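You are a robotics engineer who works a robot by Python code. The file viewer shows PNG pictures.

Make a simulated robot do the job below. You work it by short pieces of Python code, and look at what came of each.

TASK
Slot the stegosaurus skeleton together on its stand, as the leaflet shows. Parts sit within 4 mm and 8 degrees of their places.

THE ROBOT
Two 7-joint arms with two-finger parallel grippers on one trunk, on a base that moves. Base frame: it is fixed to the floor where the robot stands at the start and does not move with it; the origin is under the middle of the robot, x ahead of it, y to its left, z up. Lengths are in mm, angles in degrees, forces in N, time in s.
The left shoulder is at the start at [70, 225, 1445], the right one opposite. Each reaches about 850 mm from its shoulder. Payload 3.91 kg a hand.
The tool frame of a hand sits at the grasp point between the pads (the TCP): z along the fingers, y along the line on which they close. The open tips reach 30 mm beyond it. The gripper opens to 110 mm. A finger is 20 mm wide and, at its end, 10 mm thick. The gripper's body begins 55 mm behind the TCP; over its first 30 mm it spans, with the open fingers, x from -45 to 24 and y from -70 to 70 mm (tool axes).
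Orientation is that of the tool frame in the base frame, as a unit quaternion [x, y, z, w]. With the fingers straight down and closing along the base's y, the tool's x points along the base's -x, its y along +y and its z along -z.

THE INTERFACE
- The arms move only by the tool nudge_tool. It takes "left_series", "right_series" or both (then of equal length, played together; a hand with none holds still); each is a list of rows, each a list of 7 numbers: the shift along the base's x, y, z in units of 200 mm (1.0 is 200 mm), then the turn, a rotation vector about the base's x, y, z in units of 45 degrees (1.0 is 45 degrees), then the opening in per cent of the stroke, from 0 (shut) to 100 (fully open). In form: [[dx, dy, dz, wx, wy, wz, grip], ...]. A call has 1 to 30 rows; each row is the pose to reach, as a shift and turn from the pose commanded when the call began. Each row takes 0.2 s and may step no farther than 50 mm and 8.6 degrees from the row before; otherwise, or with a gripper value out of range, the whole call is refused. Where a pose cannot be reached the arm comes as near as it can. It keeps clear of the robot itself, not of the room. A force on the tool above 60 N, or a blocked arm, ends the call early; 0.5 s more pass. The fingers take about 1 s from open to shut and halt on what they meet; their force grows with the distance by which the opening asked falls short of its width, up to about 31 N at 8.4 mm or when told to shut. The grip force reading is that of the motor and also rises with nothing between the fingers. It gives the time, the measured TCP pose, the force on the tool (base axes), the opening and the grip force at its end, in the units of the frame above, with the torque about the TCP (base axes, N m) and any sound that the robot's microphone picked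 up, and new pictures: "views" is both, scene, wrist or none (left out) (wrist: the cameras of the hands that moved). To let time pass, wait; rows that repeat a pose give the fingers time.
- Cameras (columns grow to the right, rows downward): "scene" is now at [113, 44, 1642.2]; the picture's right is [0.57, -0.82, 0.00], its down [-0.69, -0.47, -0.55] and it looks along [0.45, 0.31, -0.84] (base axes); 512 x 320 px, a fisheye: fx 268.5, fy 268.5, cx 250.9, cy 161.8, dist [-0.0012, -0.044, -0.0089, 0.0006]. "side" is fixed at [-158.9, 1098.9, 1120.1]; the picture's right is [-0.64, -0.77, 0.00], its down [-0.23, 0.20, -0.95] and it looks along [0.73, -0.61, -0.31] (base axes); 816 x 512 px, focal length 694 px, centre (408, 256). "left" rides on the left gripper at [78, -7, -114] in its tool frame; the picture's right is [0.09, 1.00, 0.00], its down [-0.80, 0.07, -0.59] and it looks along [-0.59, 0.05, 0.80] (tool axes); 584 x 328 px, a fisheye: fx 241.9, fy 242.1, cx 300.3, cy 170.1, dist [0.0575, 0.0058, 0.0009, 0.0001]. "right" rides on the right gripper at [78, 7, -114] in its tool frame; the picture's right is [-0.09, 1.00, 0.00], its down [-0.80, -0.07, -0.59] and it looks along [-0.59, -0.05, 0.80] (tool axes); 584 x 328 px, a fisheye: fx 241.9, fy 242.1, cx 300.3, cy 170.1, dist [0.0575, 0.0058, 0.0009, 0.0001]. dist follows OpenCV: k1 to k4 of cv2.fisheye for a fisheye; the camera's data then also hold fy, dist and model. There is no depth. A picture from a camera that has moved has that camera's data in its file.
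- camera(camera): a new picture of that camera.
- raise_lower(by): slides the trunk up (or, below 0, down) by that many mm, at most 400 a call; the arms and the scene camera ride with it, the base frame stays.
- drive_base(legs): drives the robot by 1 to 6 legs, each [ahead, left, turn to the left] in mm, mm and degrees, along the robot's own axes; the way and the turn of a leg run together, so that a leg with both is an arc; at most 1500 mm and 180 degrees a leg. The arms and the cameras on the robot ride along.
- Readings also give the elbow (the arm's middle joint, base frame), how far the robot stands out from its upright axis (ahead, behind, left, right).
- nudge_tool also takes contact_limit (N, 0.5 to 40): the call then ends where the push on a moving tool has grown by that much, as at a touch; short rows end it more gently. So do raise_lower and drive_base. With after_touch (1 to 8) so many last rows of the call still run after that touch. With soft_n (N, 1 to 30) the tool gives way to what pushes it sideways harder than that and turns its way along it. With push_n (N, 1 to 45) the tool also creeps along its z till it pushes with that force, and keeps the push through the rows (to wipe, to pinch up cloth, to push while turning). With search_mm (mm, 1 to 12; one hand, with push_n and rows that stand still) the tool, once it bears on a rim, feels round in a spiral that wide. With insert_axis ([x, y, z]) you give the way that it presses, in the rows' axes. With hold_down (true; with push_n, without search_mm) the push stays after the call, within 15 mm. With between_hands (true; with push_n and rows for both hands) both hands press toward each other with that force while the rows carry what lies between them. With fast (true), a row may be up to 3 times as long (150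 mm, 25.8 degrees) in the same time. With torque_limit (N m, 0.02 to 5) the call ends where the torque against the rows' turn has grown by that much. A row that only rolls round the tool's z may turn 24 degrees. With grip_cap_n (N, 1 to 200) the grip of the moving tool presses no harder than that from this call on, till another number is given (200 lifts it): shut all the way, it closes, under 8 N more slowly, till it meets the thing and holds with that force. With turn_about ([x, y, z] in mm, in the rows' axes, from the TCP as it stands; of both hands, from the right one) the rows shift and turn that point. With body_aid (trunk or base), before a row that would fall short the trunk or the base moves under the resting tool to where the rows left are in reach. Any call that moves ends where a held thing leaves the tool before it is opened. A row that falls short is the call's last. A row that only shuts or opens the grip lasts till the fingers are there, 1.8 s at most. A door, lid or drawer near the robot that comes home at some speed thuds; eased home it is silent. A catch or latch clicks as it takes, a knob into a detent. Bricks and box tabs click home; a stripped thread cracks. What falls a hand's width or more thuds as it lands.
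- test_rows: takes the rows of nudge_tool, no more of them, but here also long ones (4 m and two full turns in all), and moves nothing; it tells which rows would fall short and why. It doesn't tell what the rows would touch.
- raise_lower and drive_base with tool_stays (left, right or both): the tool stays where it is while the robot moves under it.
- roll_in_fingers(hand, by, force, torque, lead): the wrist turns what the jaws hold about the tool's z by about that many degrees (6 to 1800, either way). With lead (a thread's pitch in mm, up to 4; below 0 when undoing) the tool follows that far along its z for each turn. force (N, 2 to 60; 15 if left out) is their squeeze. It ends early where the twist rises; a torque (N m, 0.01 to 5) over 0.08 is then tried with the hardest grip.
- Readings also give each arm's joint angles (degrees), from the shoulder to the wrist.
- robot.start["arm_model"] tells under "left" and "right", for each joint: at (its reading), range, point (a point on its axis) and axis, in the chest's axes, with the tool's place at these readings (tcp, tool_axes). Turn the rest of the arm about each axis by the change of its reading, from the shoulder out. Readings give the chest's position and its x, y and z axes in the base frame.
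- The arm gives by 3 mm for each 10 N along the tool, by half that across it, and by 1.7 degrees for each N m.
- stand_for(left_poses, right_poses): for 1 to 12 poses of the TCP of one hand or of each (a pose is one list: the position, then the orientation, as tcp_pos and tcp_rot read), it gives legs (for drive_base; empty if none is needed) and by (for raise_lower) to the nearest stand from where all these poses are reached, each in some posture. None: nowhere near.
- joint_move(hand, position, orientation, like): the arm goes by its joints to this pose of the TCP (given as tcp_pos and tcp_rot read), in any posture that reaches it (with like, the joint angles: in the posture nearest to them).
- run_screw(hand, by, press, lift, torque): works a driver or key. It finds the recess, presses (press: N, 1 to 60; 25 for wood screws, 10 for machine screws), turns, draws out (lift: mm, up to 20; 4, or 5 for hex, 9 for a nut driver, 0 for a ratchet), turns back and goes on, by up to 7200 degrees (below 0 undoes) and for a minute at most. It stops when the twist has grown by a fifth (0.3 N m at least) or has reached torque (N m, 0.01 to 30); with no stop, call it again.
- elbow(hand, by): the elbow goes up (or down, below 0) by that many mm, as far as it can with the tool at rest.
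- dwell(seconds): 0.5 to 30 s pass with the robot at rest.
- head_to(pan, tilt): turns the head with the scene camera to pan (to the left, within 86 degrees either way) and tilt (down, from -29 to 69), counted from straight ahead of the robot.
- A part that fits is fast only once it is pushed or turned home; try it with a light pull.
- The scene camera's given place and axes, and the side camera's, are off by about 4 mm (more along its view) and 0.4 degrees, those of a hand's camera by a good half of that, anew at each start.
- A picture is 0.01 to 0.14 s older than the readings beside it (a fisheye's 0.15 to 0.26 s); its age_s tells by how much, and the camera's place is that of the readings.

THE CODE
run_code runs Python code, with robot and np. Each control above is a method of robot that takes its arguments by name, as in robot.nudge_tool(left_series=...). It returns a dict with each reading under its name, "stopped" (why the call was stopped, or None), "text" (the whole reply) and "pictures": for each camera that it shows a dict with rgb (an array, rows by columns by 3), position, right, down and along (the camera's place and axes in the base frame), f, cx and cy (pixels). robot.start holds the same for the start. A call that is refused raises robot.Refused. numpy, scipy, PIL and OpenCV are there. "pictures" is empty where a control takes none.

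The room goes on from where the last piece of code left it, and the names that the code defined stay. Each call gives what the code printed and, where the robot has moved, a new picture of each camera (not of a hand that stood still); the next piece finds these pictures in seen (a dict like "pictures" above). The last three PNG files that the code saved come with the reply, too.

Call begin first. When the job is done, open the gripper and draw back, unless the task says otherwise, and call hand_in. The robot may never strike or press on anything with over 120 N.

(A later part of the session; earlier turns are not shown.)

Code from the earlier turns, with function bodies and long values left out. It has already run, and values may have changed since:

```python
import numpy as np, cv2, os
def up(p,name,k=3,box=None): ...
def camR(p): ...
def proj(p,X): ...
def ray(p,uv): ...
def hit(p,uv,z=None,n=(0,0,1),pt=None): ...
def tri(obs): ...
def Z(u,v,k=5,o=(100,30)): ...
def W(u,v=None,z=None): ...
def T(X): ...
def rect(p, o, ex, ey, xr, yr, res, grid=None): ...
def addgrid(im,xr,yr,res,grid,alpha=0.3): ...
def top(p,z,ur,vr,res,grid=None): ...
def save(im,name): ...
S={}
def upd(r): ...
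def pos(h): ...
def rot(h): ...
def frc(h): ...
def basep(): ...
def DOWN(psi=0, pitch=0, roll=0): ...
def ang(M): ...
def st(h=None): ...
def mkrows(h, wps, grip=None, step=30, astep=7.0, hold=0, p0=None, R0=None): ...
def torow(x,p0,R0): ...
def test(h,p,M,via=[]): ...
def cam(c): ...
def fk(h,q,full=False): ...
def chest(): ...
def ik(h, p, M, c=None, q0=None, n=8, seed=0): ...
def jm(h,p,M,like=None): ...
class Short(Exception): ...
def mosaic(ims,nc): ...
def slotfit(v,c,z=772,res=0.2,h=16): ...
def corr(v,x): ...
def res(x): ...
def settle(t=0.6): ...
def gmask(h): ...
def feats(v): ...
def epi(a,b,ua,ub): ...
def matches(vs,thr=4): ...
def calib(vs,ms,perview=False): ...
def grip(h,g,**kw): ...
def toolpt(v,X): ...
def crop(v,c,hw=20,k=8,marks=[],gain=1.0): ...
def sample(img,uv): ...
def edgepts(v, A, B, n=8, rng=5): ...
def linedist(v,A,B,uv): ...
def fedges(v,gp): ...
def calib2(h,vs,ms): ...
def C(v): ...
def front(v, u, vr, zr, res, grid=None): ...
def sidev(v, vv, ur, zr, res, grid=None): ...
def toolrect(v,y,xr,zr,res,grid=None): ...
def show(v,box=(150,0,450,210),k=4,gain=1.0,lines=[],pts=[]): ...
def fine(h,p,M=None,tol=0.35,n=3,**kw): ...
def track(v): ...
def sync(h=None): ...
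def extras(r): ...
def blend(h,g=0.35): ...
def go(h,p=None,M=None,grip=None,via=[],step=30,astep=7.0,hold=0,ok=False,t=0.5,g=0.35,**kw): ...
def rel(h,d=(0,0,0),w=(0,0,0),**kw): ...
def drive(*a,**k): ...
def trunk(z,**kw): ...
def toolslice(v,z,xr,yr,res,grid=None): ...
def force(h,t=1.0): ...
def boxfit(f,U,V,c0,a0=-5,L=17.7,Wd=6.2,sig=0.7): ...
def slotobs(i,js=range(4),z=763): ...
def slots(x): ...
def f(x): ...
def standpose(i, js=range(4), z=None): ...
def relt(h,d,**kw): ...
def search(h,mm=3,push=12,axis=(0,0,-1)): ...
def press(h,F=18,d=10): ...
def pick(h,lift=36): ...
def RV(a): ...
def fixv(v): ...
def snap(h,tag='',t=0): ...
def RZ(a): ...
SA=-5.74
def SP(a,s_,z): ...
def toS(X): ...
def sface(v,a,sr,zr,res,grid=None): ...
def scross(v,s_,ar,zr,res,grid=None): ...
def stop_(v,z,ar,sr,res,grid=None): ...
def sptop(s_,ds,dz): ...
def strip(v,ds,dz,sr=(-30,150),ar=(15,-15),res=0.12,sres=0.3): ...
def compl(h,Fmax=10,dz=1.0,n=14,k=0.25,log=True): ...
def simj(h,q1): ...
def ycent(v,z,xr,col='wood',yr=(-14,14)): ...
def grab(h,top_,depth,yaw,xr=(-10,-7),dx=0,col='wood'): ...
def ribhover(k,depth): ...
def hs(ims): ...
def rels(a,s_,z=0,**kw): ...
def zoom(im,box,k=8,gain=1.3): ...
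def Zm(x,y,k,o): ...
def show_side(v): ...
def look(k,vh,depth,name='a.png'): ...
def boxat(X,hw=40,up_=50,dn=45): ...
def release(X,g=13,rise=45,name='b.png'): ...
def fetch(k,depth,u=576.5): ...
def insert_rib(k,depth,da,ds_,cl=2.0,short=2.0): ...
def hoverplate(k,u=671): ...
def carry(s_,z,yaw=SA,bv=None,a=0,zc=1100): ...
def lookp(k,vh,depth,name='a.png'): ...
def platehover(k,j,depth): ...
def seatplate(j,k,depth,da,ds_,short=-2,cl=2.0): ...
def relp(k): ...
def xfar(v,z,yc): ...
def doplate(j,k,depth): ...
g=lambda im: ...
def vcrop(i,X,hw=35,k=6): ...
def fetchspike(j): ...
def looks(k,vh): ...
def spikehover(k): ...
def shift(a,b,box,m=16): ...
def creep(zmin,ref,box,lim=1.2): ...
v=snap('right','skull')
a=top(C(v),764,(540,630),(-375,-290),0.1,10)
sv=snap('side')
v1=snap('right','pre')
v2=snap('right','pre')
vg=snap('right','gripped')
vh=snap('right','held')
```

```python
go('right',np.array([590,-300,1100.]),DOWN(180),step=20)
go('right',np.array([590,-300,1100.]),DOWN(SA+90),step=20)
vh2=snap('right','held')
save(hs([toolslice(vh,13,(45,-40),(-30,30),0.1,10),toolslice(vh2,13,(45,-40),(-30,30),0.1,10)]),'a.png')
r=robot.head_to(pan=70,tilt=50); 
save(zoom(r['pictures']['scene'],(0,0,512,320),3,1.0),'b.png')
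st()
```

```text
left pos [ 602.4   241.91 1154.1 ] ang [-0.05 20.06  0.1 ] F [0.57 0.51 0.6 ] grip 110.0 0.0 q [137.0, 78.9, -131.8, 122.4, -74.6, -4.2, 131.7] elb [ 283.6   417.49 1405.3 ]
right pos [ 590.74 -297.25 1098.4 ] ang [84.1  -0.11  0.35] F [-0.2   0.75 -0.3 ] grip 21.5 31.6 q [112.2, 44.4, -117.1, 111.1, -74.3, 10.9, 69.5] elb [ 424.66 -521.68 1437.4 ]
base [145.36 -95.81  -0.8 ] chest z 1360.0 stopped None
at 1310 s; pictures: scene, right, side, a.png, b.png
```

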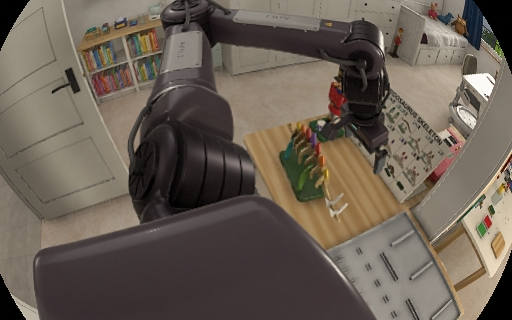

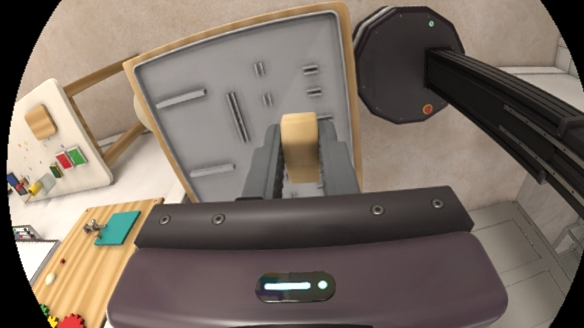

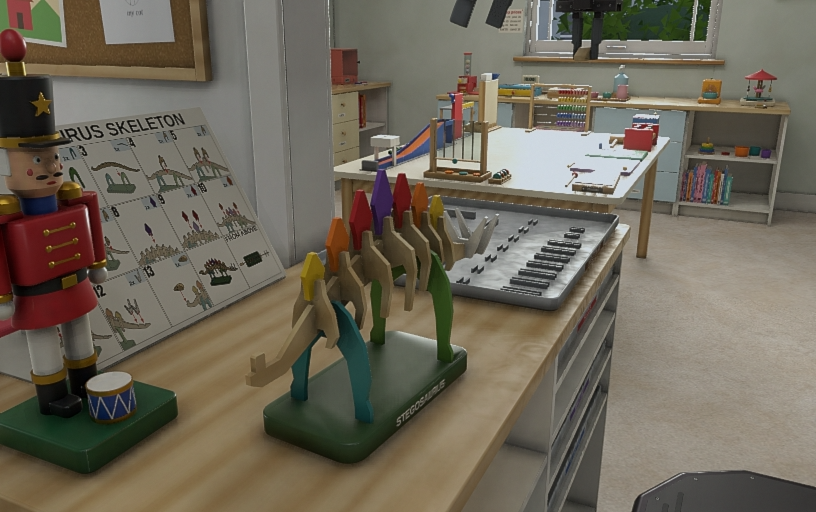

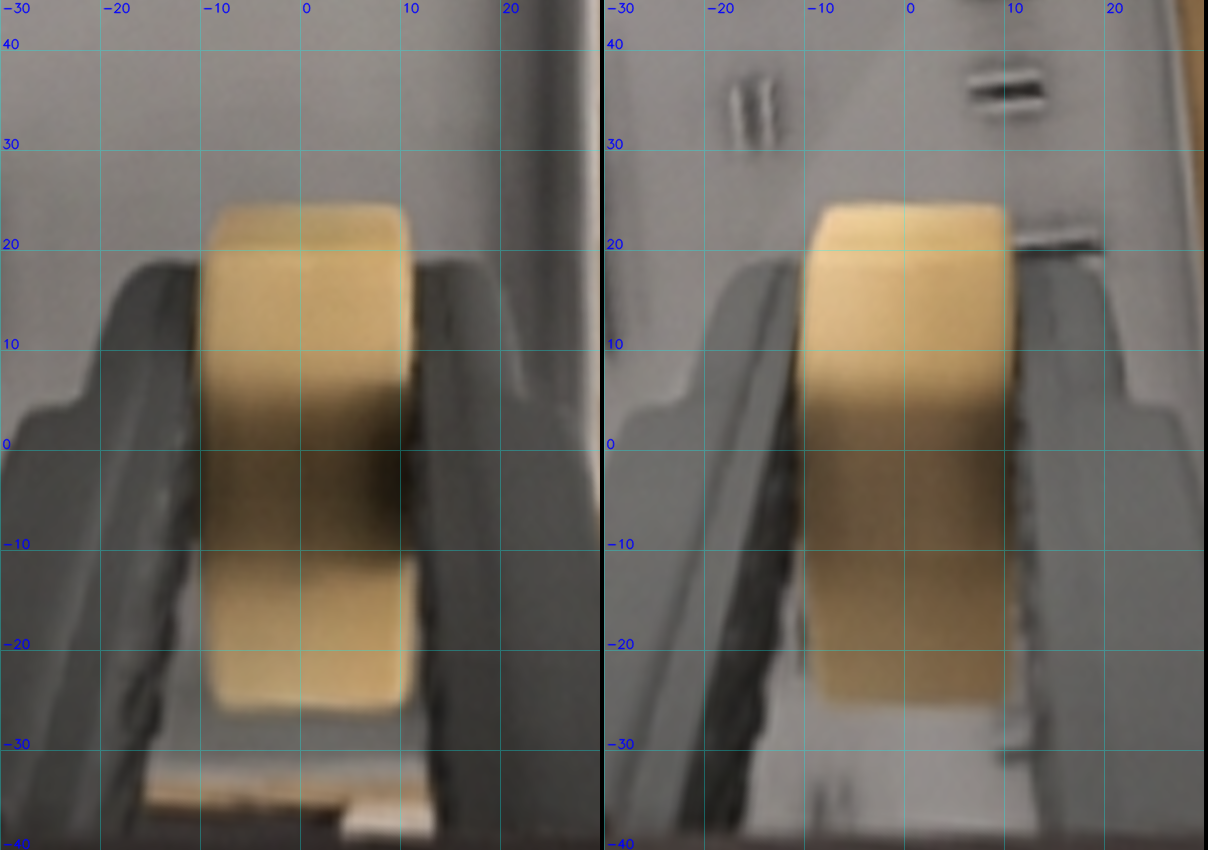

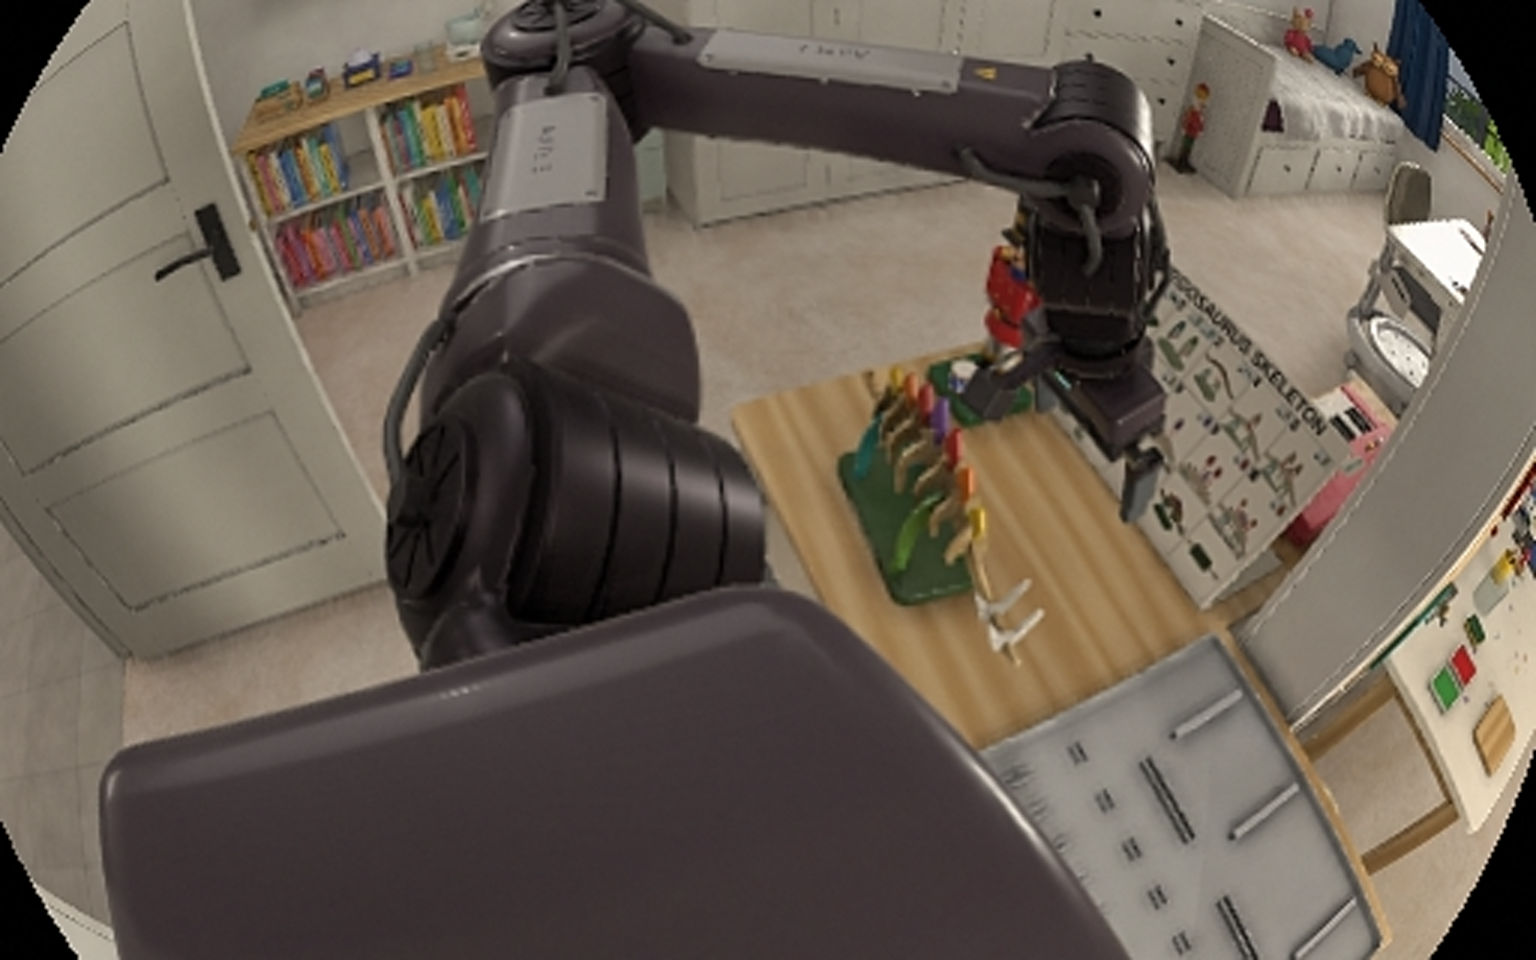

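```python
upd(robot.head_to(pan=0,tilt=55))
drive(150,785)
st()
cs=C(snap('side')); cp_=T(np.array(cs['position'])); print(cp_)
for P in ([500,740,1100],[520,720,1100],[540,700,1100]):
  for pit in (45,60,75):
    print(P,pit,proj(cs,W(np.array(P,float))).round(), test('right',np.array(P,float),DOWN(110,pit))[:300])
```

```text
left pos [ 594.39 1126.93 1155.2 ] ang [ 0.75 19.94 -0.02] F [0.29 0.64 0.7 ] grip 110.0 0.0 q [137.0, 78.9, -131.8, 122.4, -74.6, -4.2, 131.7] elb [ 271.93 1301.   1404.4 ]
right pos [ 591.3   585.59 1099.5 ] ang [84.93 -0.17  0.44] F [-0.52 -0.42  0.3 ] grip 21.5 30.9 q [112.3, 44.5, -117.1, 111.2, -74.3, 10.8, 69.5] elb [ 427.8   358.87 1440.  ]
base [143.53 779.43   0.4 ] chest z 1359.2 stopped None
[ 318.22 1060.28 1106.75]
[500, 740, 1100] 45 [[351.  51.]] every row is in reach
[500, 740, 1100] 60 [[351.  51.]] every row is in reach
[500, 740, 1100] 75 [[351.  51.]] every row is in reach
[520, 720, 1100] 45 [[337.  50.]] every row is in reach
[520, 720, 1100] 60 [[337.  50.]] every row is in reach
[520, 720, 1100] 75 [[337.  50.]] every row is in reach
[540, 700, 1100] 45 [[325.  49.]] every row is in reach
[540, 700, 1100] 60 [[325.  49.]] every row is in reach
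[540, 700, 1100] 75 [[325.  49.]] every row is in reach
at 1319 s; pictures: scene, right, left, side
```

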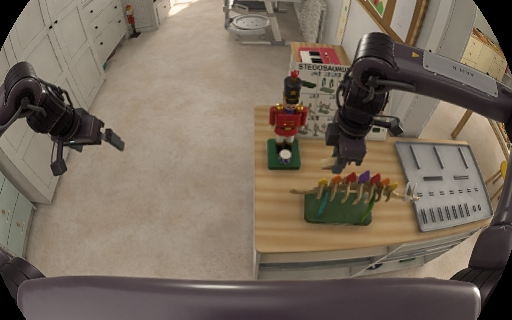

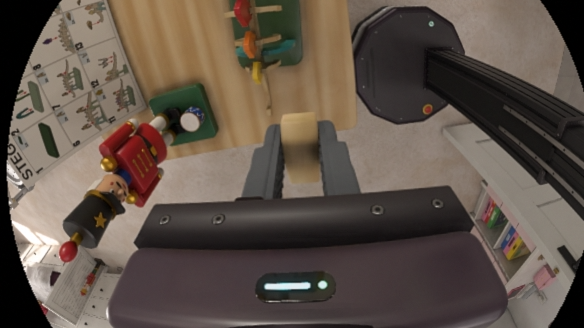

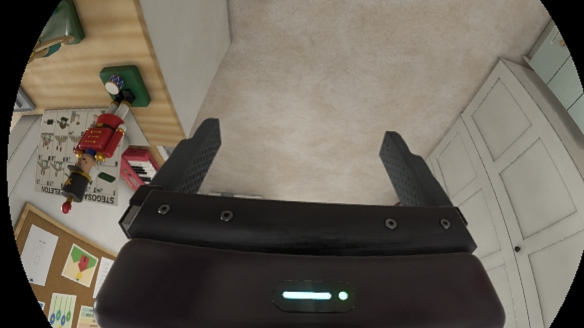

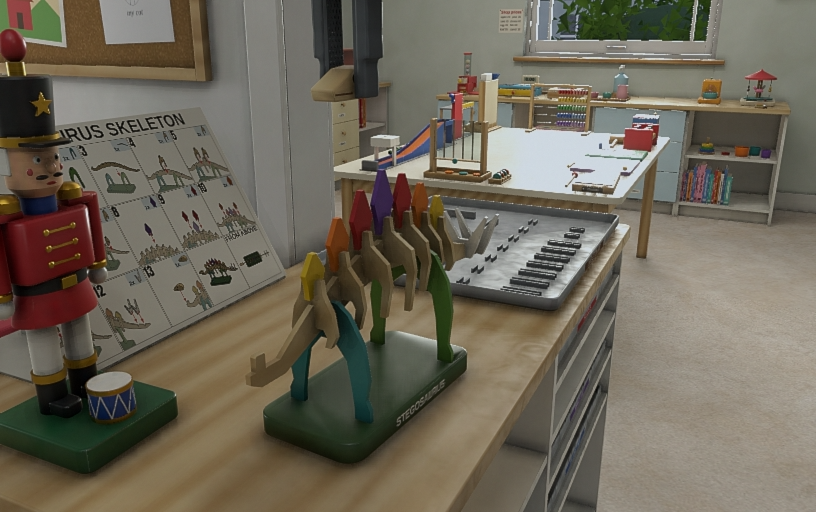

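```python
go('right',np.array([500,740,1105.]),DOWN(SA+90),step=20)
go('right',np.array([500,740,1105.]),DOWN(118,30),step=20,astep=5)
st()
go('right',np.array([500,745,1105.]),DOWN(118,62),step=20,astep=5)
st()
su=snap('side','under'); su['tcp']=pos('right'); su['R']=rot('right')
c=proj(C(su),W(su['tcp']+su['R'][:,2]*35))[0].round().astype(int); print(c)
save(zoom(su,(c[0]-70,max(0,c[1]-70),c[0]+70,c[1]+70),8,1.5),'a.png')
save(toolslice(su,36,(40,-45),(-30,30),0.08,10),'b.png')
```

```text
left pos [ 595.29 1128.17 1154.3 ] ang [ 0.75 19.94 -0.02] F [ 0.03  0.31 -1.1 ] grip 110.0 0.0 q [136.9, 78.9, -131.9, 122.4, -74.4, -4.3, 131.7] elb [ 273.12 1297.37 1400.8 ]
right pos [ 500.27  741.38 1104.7 ] ang [118.26  30.05   0.05] F [-0.58 -0.06 -0.4 ] grip 21.5 31.0 q [104.1, 43.1, -111.1, 120.9, -51.2, 22.1, 53.6] elb [ 442.51  366.19 1410.3 ]
base [143.53 779.43   0.4 ] chest z 1361.4 stopped None
left pos [ 594.25 1128.54 1154.3 ] ang [ 0.75 19.94 -0.02] F [ 0.55 -0.25  0.  ] grip 110.0 0.1 q [136.9, 78.9, -131.9, 122.4, -74.4, -4.3, 131.7] elb [ 273.12 1297.37 1400.8 ]
right pos [ 499.53  744.81 1105.6 ] ang [117.88  61.91  -0.01] F [ 0.37 -0.39 -0.5 ] grip 21.5 30.9 q [88.3, 53.2, -109.3, 112.2, -34.1, 43.1, 42.5] elb [ 407.67  328.5  1348.6 ]
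base [143.53 779.43   0.4 ] chest z 1362.5 stopped None
[346  77]
at 1326 s; pictures: scene, right, side, a.png, b.png
```

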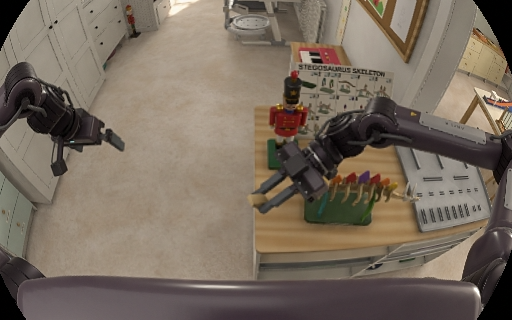

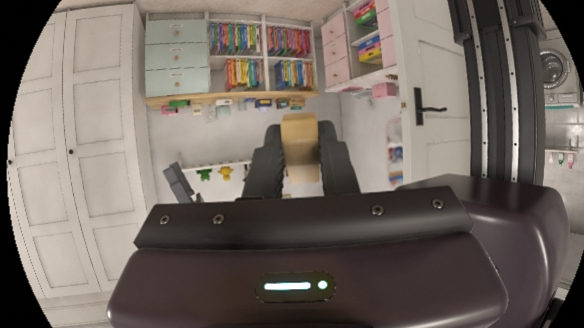

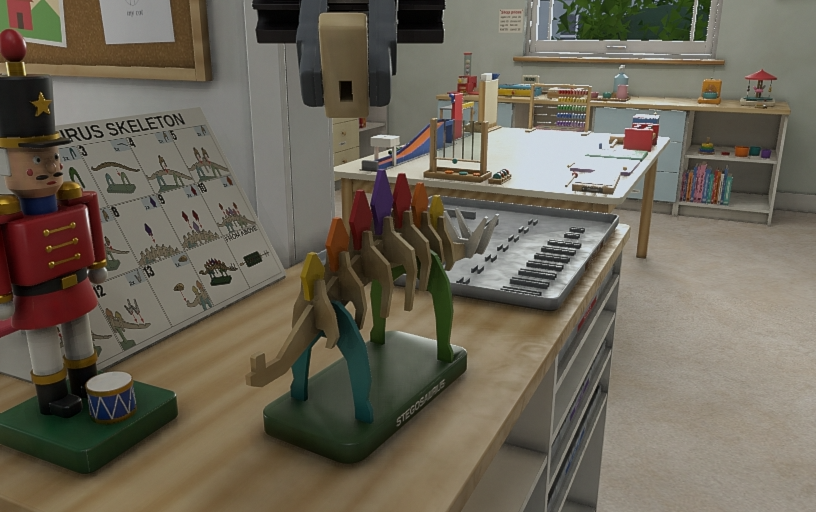

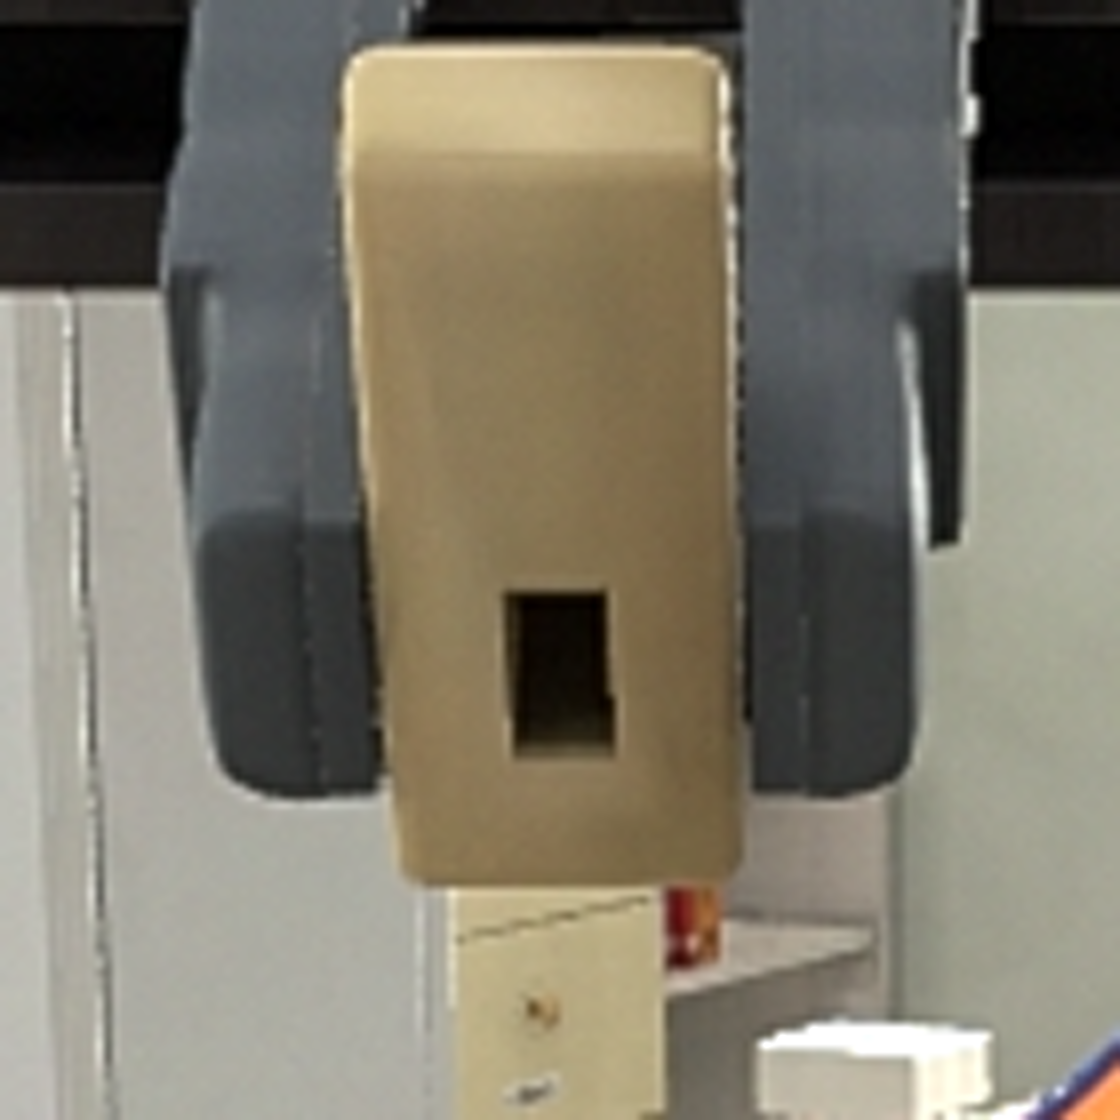

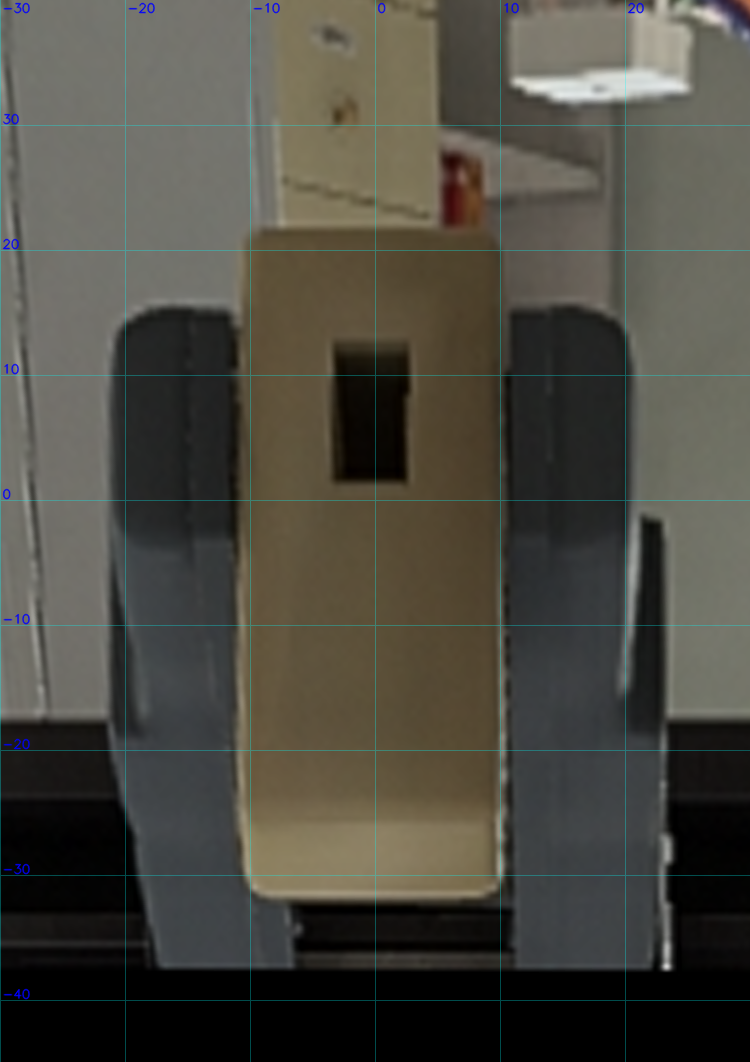

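```python
def sshot(tag):
    s_=snap('side',tag); s_['tcp']=pos('right'); s_['R']=rot('right'); return s_
print(test('right',np.array([500,745,1105.]),DOWN(120,88))[:200])
go('right',np.array([500,745,1105.]),DOWN(120,88),step=20,astep=5); st()
su2=sshot('under90')
go('right',np.array([500,745,1105.]),DOWN(120,0),step=20,astep=5)
go('right',np.array([500,745,1115.]),DOWN(30,0),step=20,astep=6); st()
sp1=sshot('profile')
save(toolslice(su2,33,(40,-45),(-30,30),0.08,5),'a.png')
save(hs([toolrect(sp1,10.5,(-45,35),(0,50),0.08,5),toolrect(sp1,-10.5,(-45,35),(0,50),0.08,5)]),'b.png')
```

```text
every row is in reach
left pos [ 594.34 1128.49 1154.2 ] ang [ 0.75 19.94 -0.02] F [-0.15  0.4  -0.1 ] grip 110.0 0.0 q [136.9, 78.9, -131.9, 122.4, -74.4, -4.3, 131.7] elb [ 273.12 1297.37 1400.8 ]
right pos [ 500.5   744.03 1104.3 ] ang [119.87  88.1    0.08] F [ 0.08  0.18 -0.2 ] grip 21.5 30.5 q [71.3, 51.6, -104.0, 100.6, -19.9, 65.2, 41.2] elb [ 403.59  337.1  1293.  ]
base [143.53 779.43   0.4 ] chest z 1362.5 stopped None
left pos [ 595.07 1127.94 1153.9 ] ang [ 0.75 19.94 -0.02] F [-0.02 -0.76 -0.4 ] grip 110.0 0.0 q [136.8, 78.8, -131.9, 122.4, -74.3, -4.4, 131.8] elb [ 273.11 1297.6  1407.4 ]
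right pos [ 501.12  745.62 1114.1 ] ang [30.07 -0.21 -0.15] F [ 0.   0.  -0.5] grip 21.5 31.5 q [110.3, 21.2, -106.0, 120.6, -73.2, 11.9, 158.6] elb [ 484.75  466.41 1455.4 ]
base [143.53 779.43   0.4 ] chest z 1362.9 stopped None
at 1337 s; pictures: scene, right, side, a.png
```

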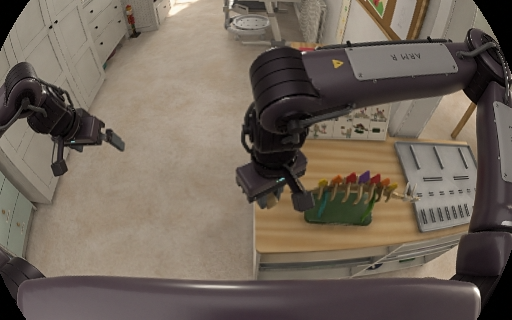

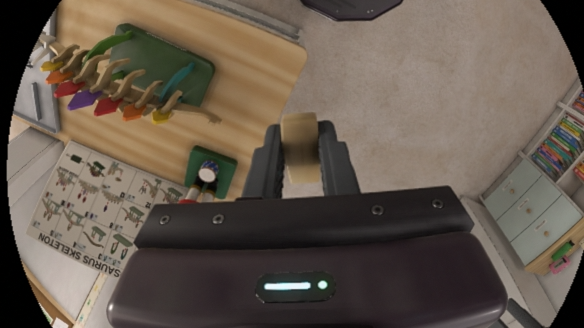

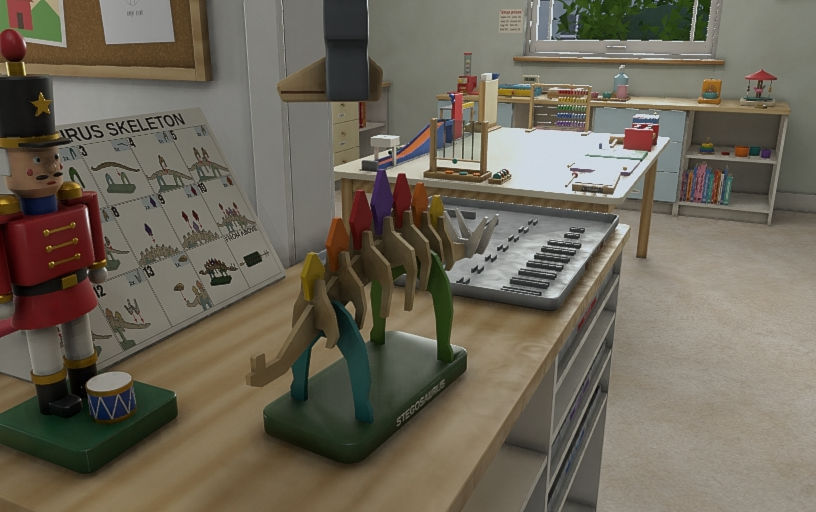

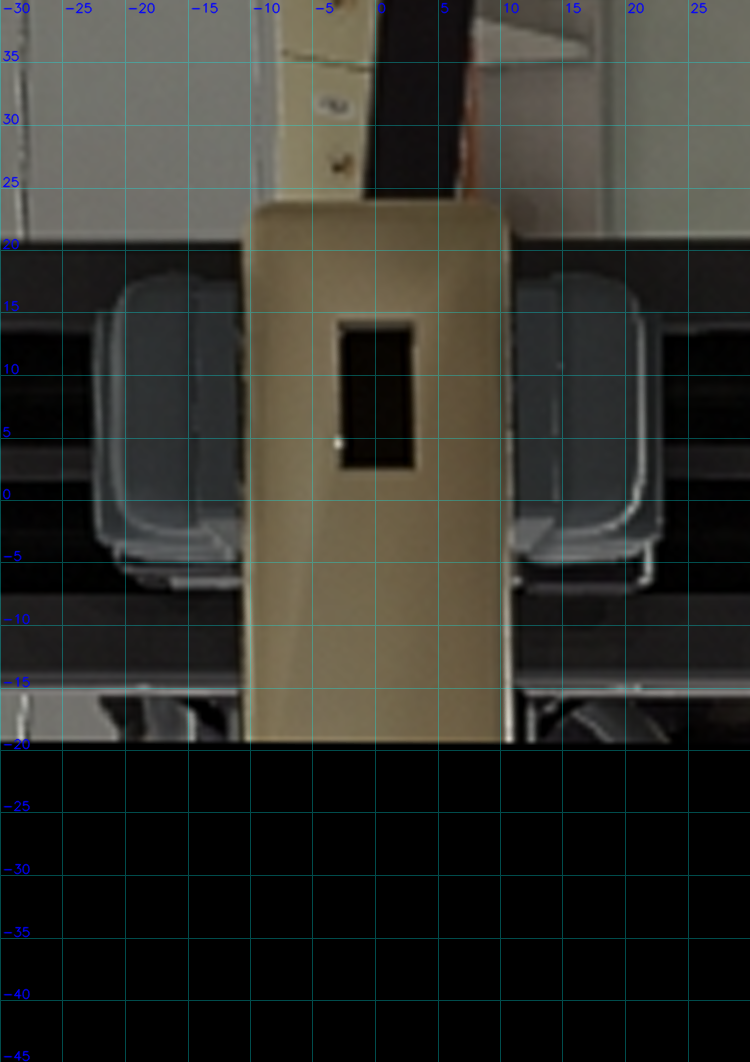

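```python
save(toolrect(sp1,10.5,(-45,35),(0,55),0.07,5),'a.png')
go('right',np.array([560,680,1110.]),DOWN(SA+90),step=20,astep=6)
go('right',SP(0,169.5,1080),DOWN(SA+90),step=20)
go('right',SP(0,169.5,960),DOWN(SA+90),step=12,contact_limit=3)
st(); print(toS(pos('right')))
w1=snap('right','hover'); s1=sshot('hover')
save(zoom(w1,(200,0,400,220),5,1.0),'b.png')
save(zoom(s1,(200,200,380,410),5),'c.png')
```

```text
left pos [ 595.16 1127.89 1153.9 ] ang [ 0.75 19.94 -0.02] F [-0.04 -0.09  0.8 ] grip 110.0 0.0 q [136.7, 79.0, -132.0, 122.5, -74.1, -4.7, 131.7] elb [ 271.98 1299.21 1404.5 ]
right pos [649.75 644.23 959.1 ] ang [84.26  0.25  0.04] F [-0.19  0.31 -0.4 ] grip 21.5 30.7 q [96.7, 23.1, -127.9, 86.8, -54.7, 7.9, 70.0] elb [ 496.49  453.64 1384.2 ]
base [143.53 779.43   0.4 ] chest z 1363.4 stopped None
[  0.53 168.91 959.1 ]
at 1348 s; pictures: scene, right, side, a.png, b.png, c.png
```

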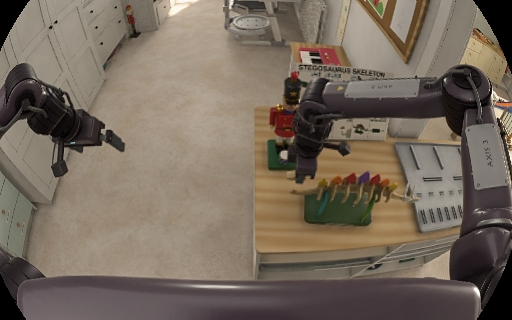

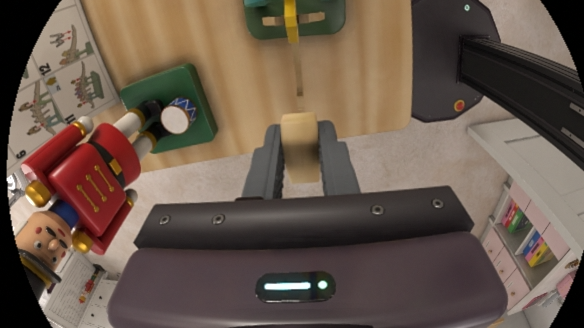

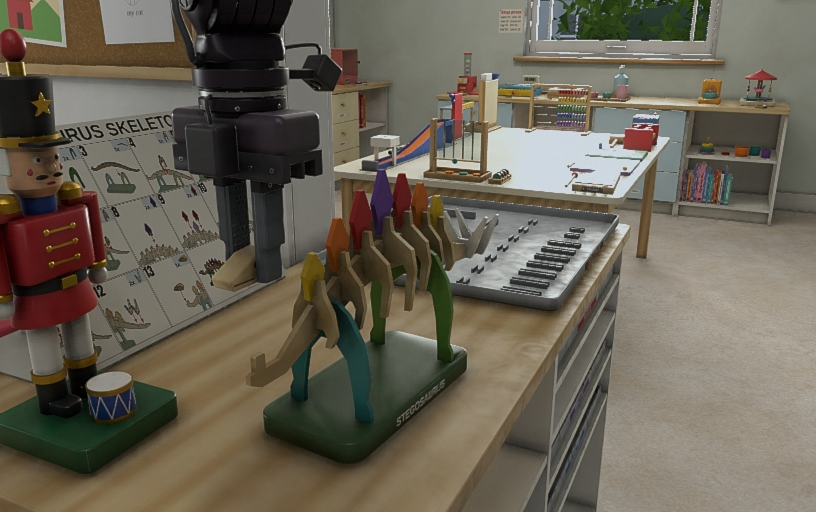

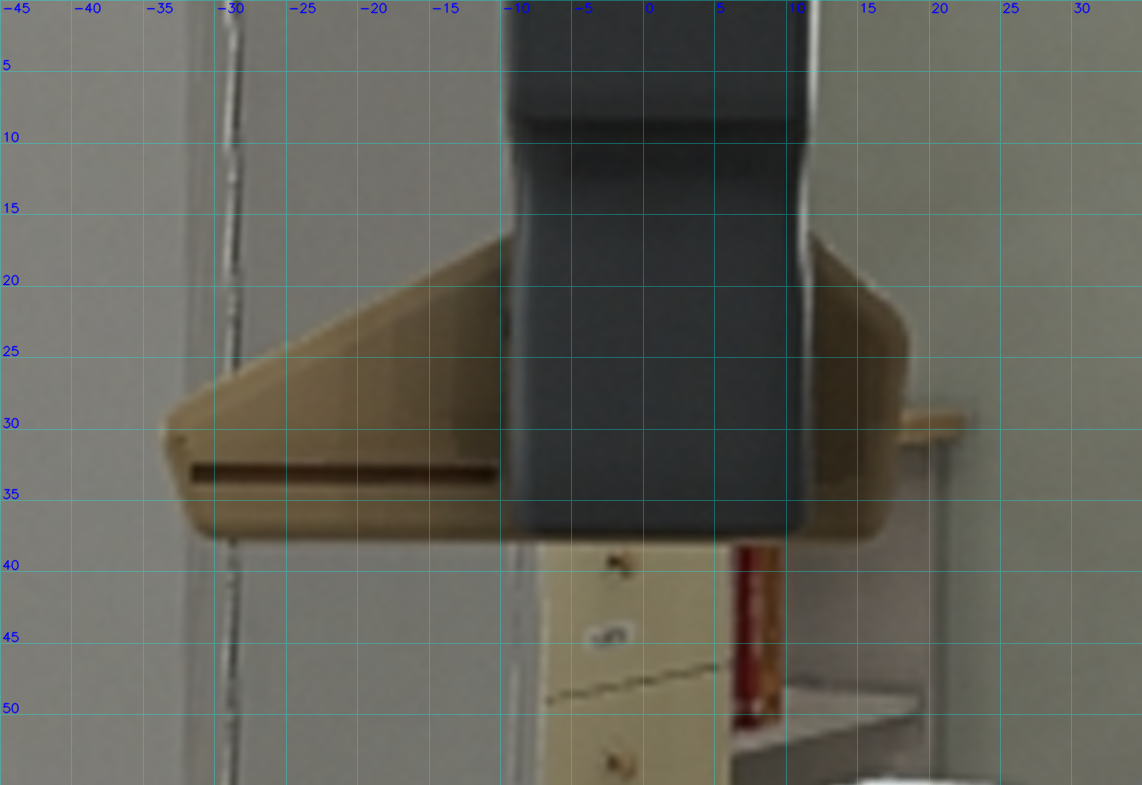

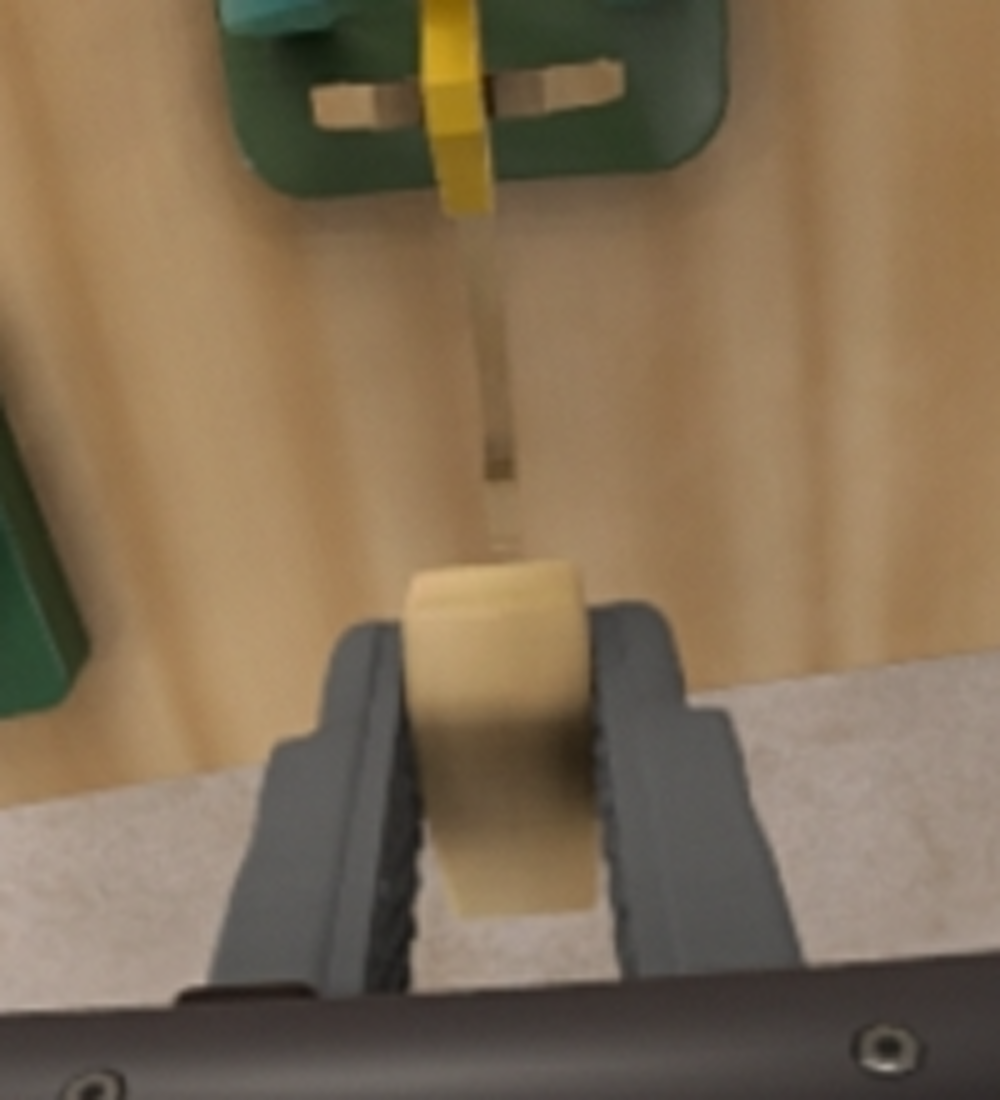

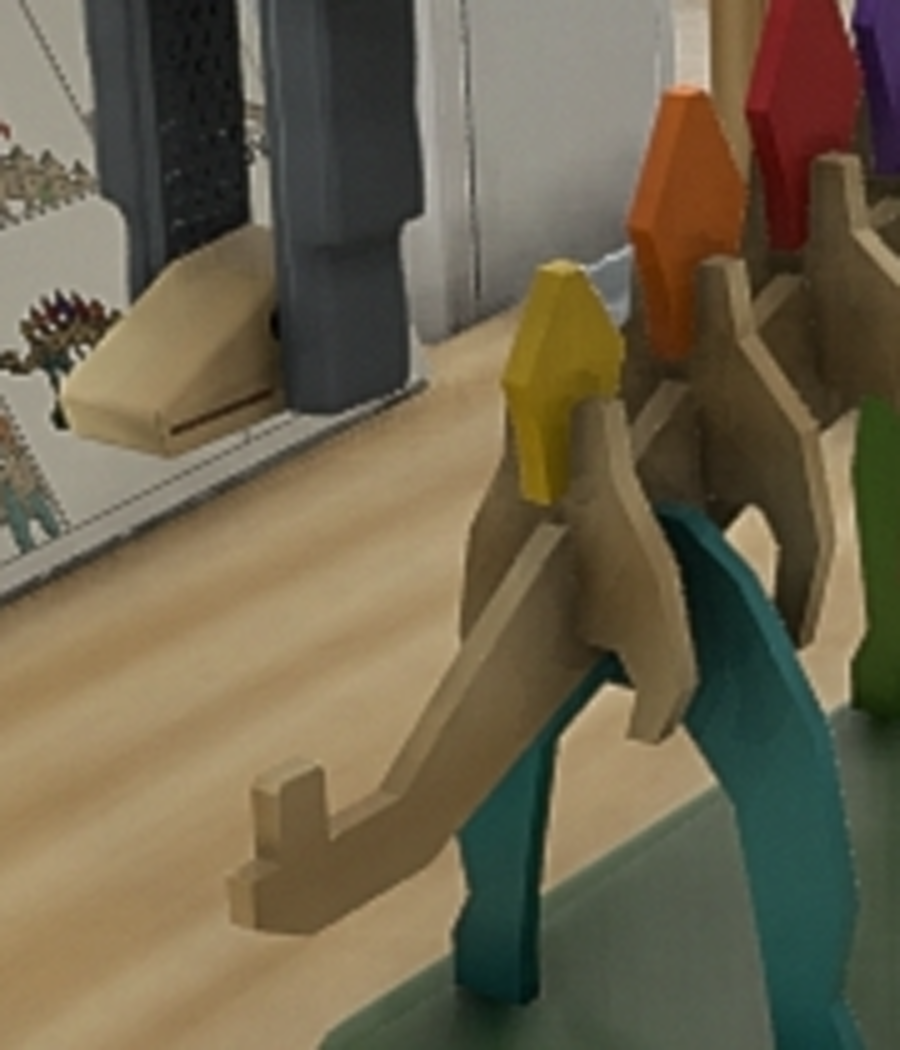

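```python
go('right',SP(0,169.5,925),DOWN(SA+90),step=6,contact_limit=2)
w2=snap('right','hover'); s2=sshot('hover')
print(toS(w1['tcp']),toS(w2['tcp']))
def stretch(im,g=2.2):
    f=im.astype(np.float32); m=f.mean((0,1)); return np.clip((f-m)*g+128,0,255).astype(np.uint8)
ims=[]
for w in (w1,w2):
    zt=w['tcp'][2]-860
    im=toolslice(w,zt,(60,-20),(-20,20),0.08); ims.append(addgrid(stretch(im),(-20,20),(60,-20),0.08,5))
ims.append(toolslice(w2,32,(60,-20),(-20,20),0.08,5))
save(hs(ims),'a.png')
save(hs([sface(s2,-3,(130,220),(825,925),0.1,10),sface(s2,-10.5,(130,220),(825,925),0.1,10)]),'b.png')
```

```text
[  1.46 168.78 960.04] [  0.4  170.48 924.91]
at 1350 s; pictures: scene, right, side, a.png, b.png
```

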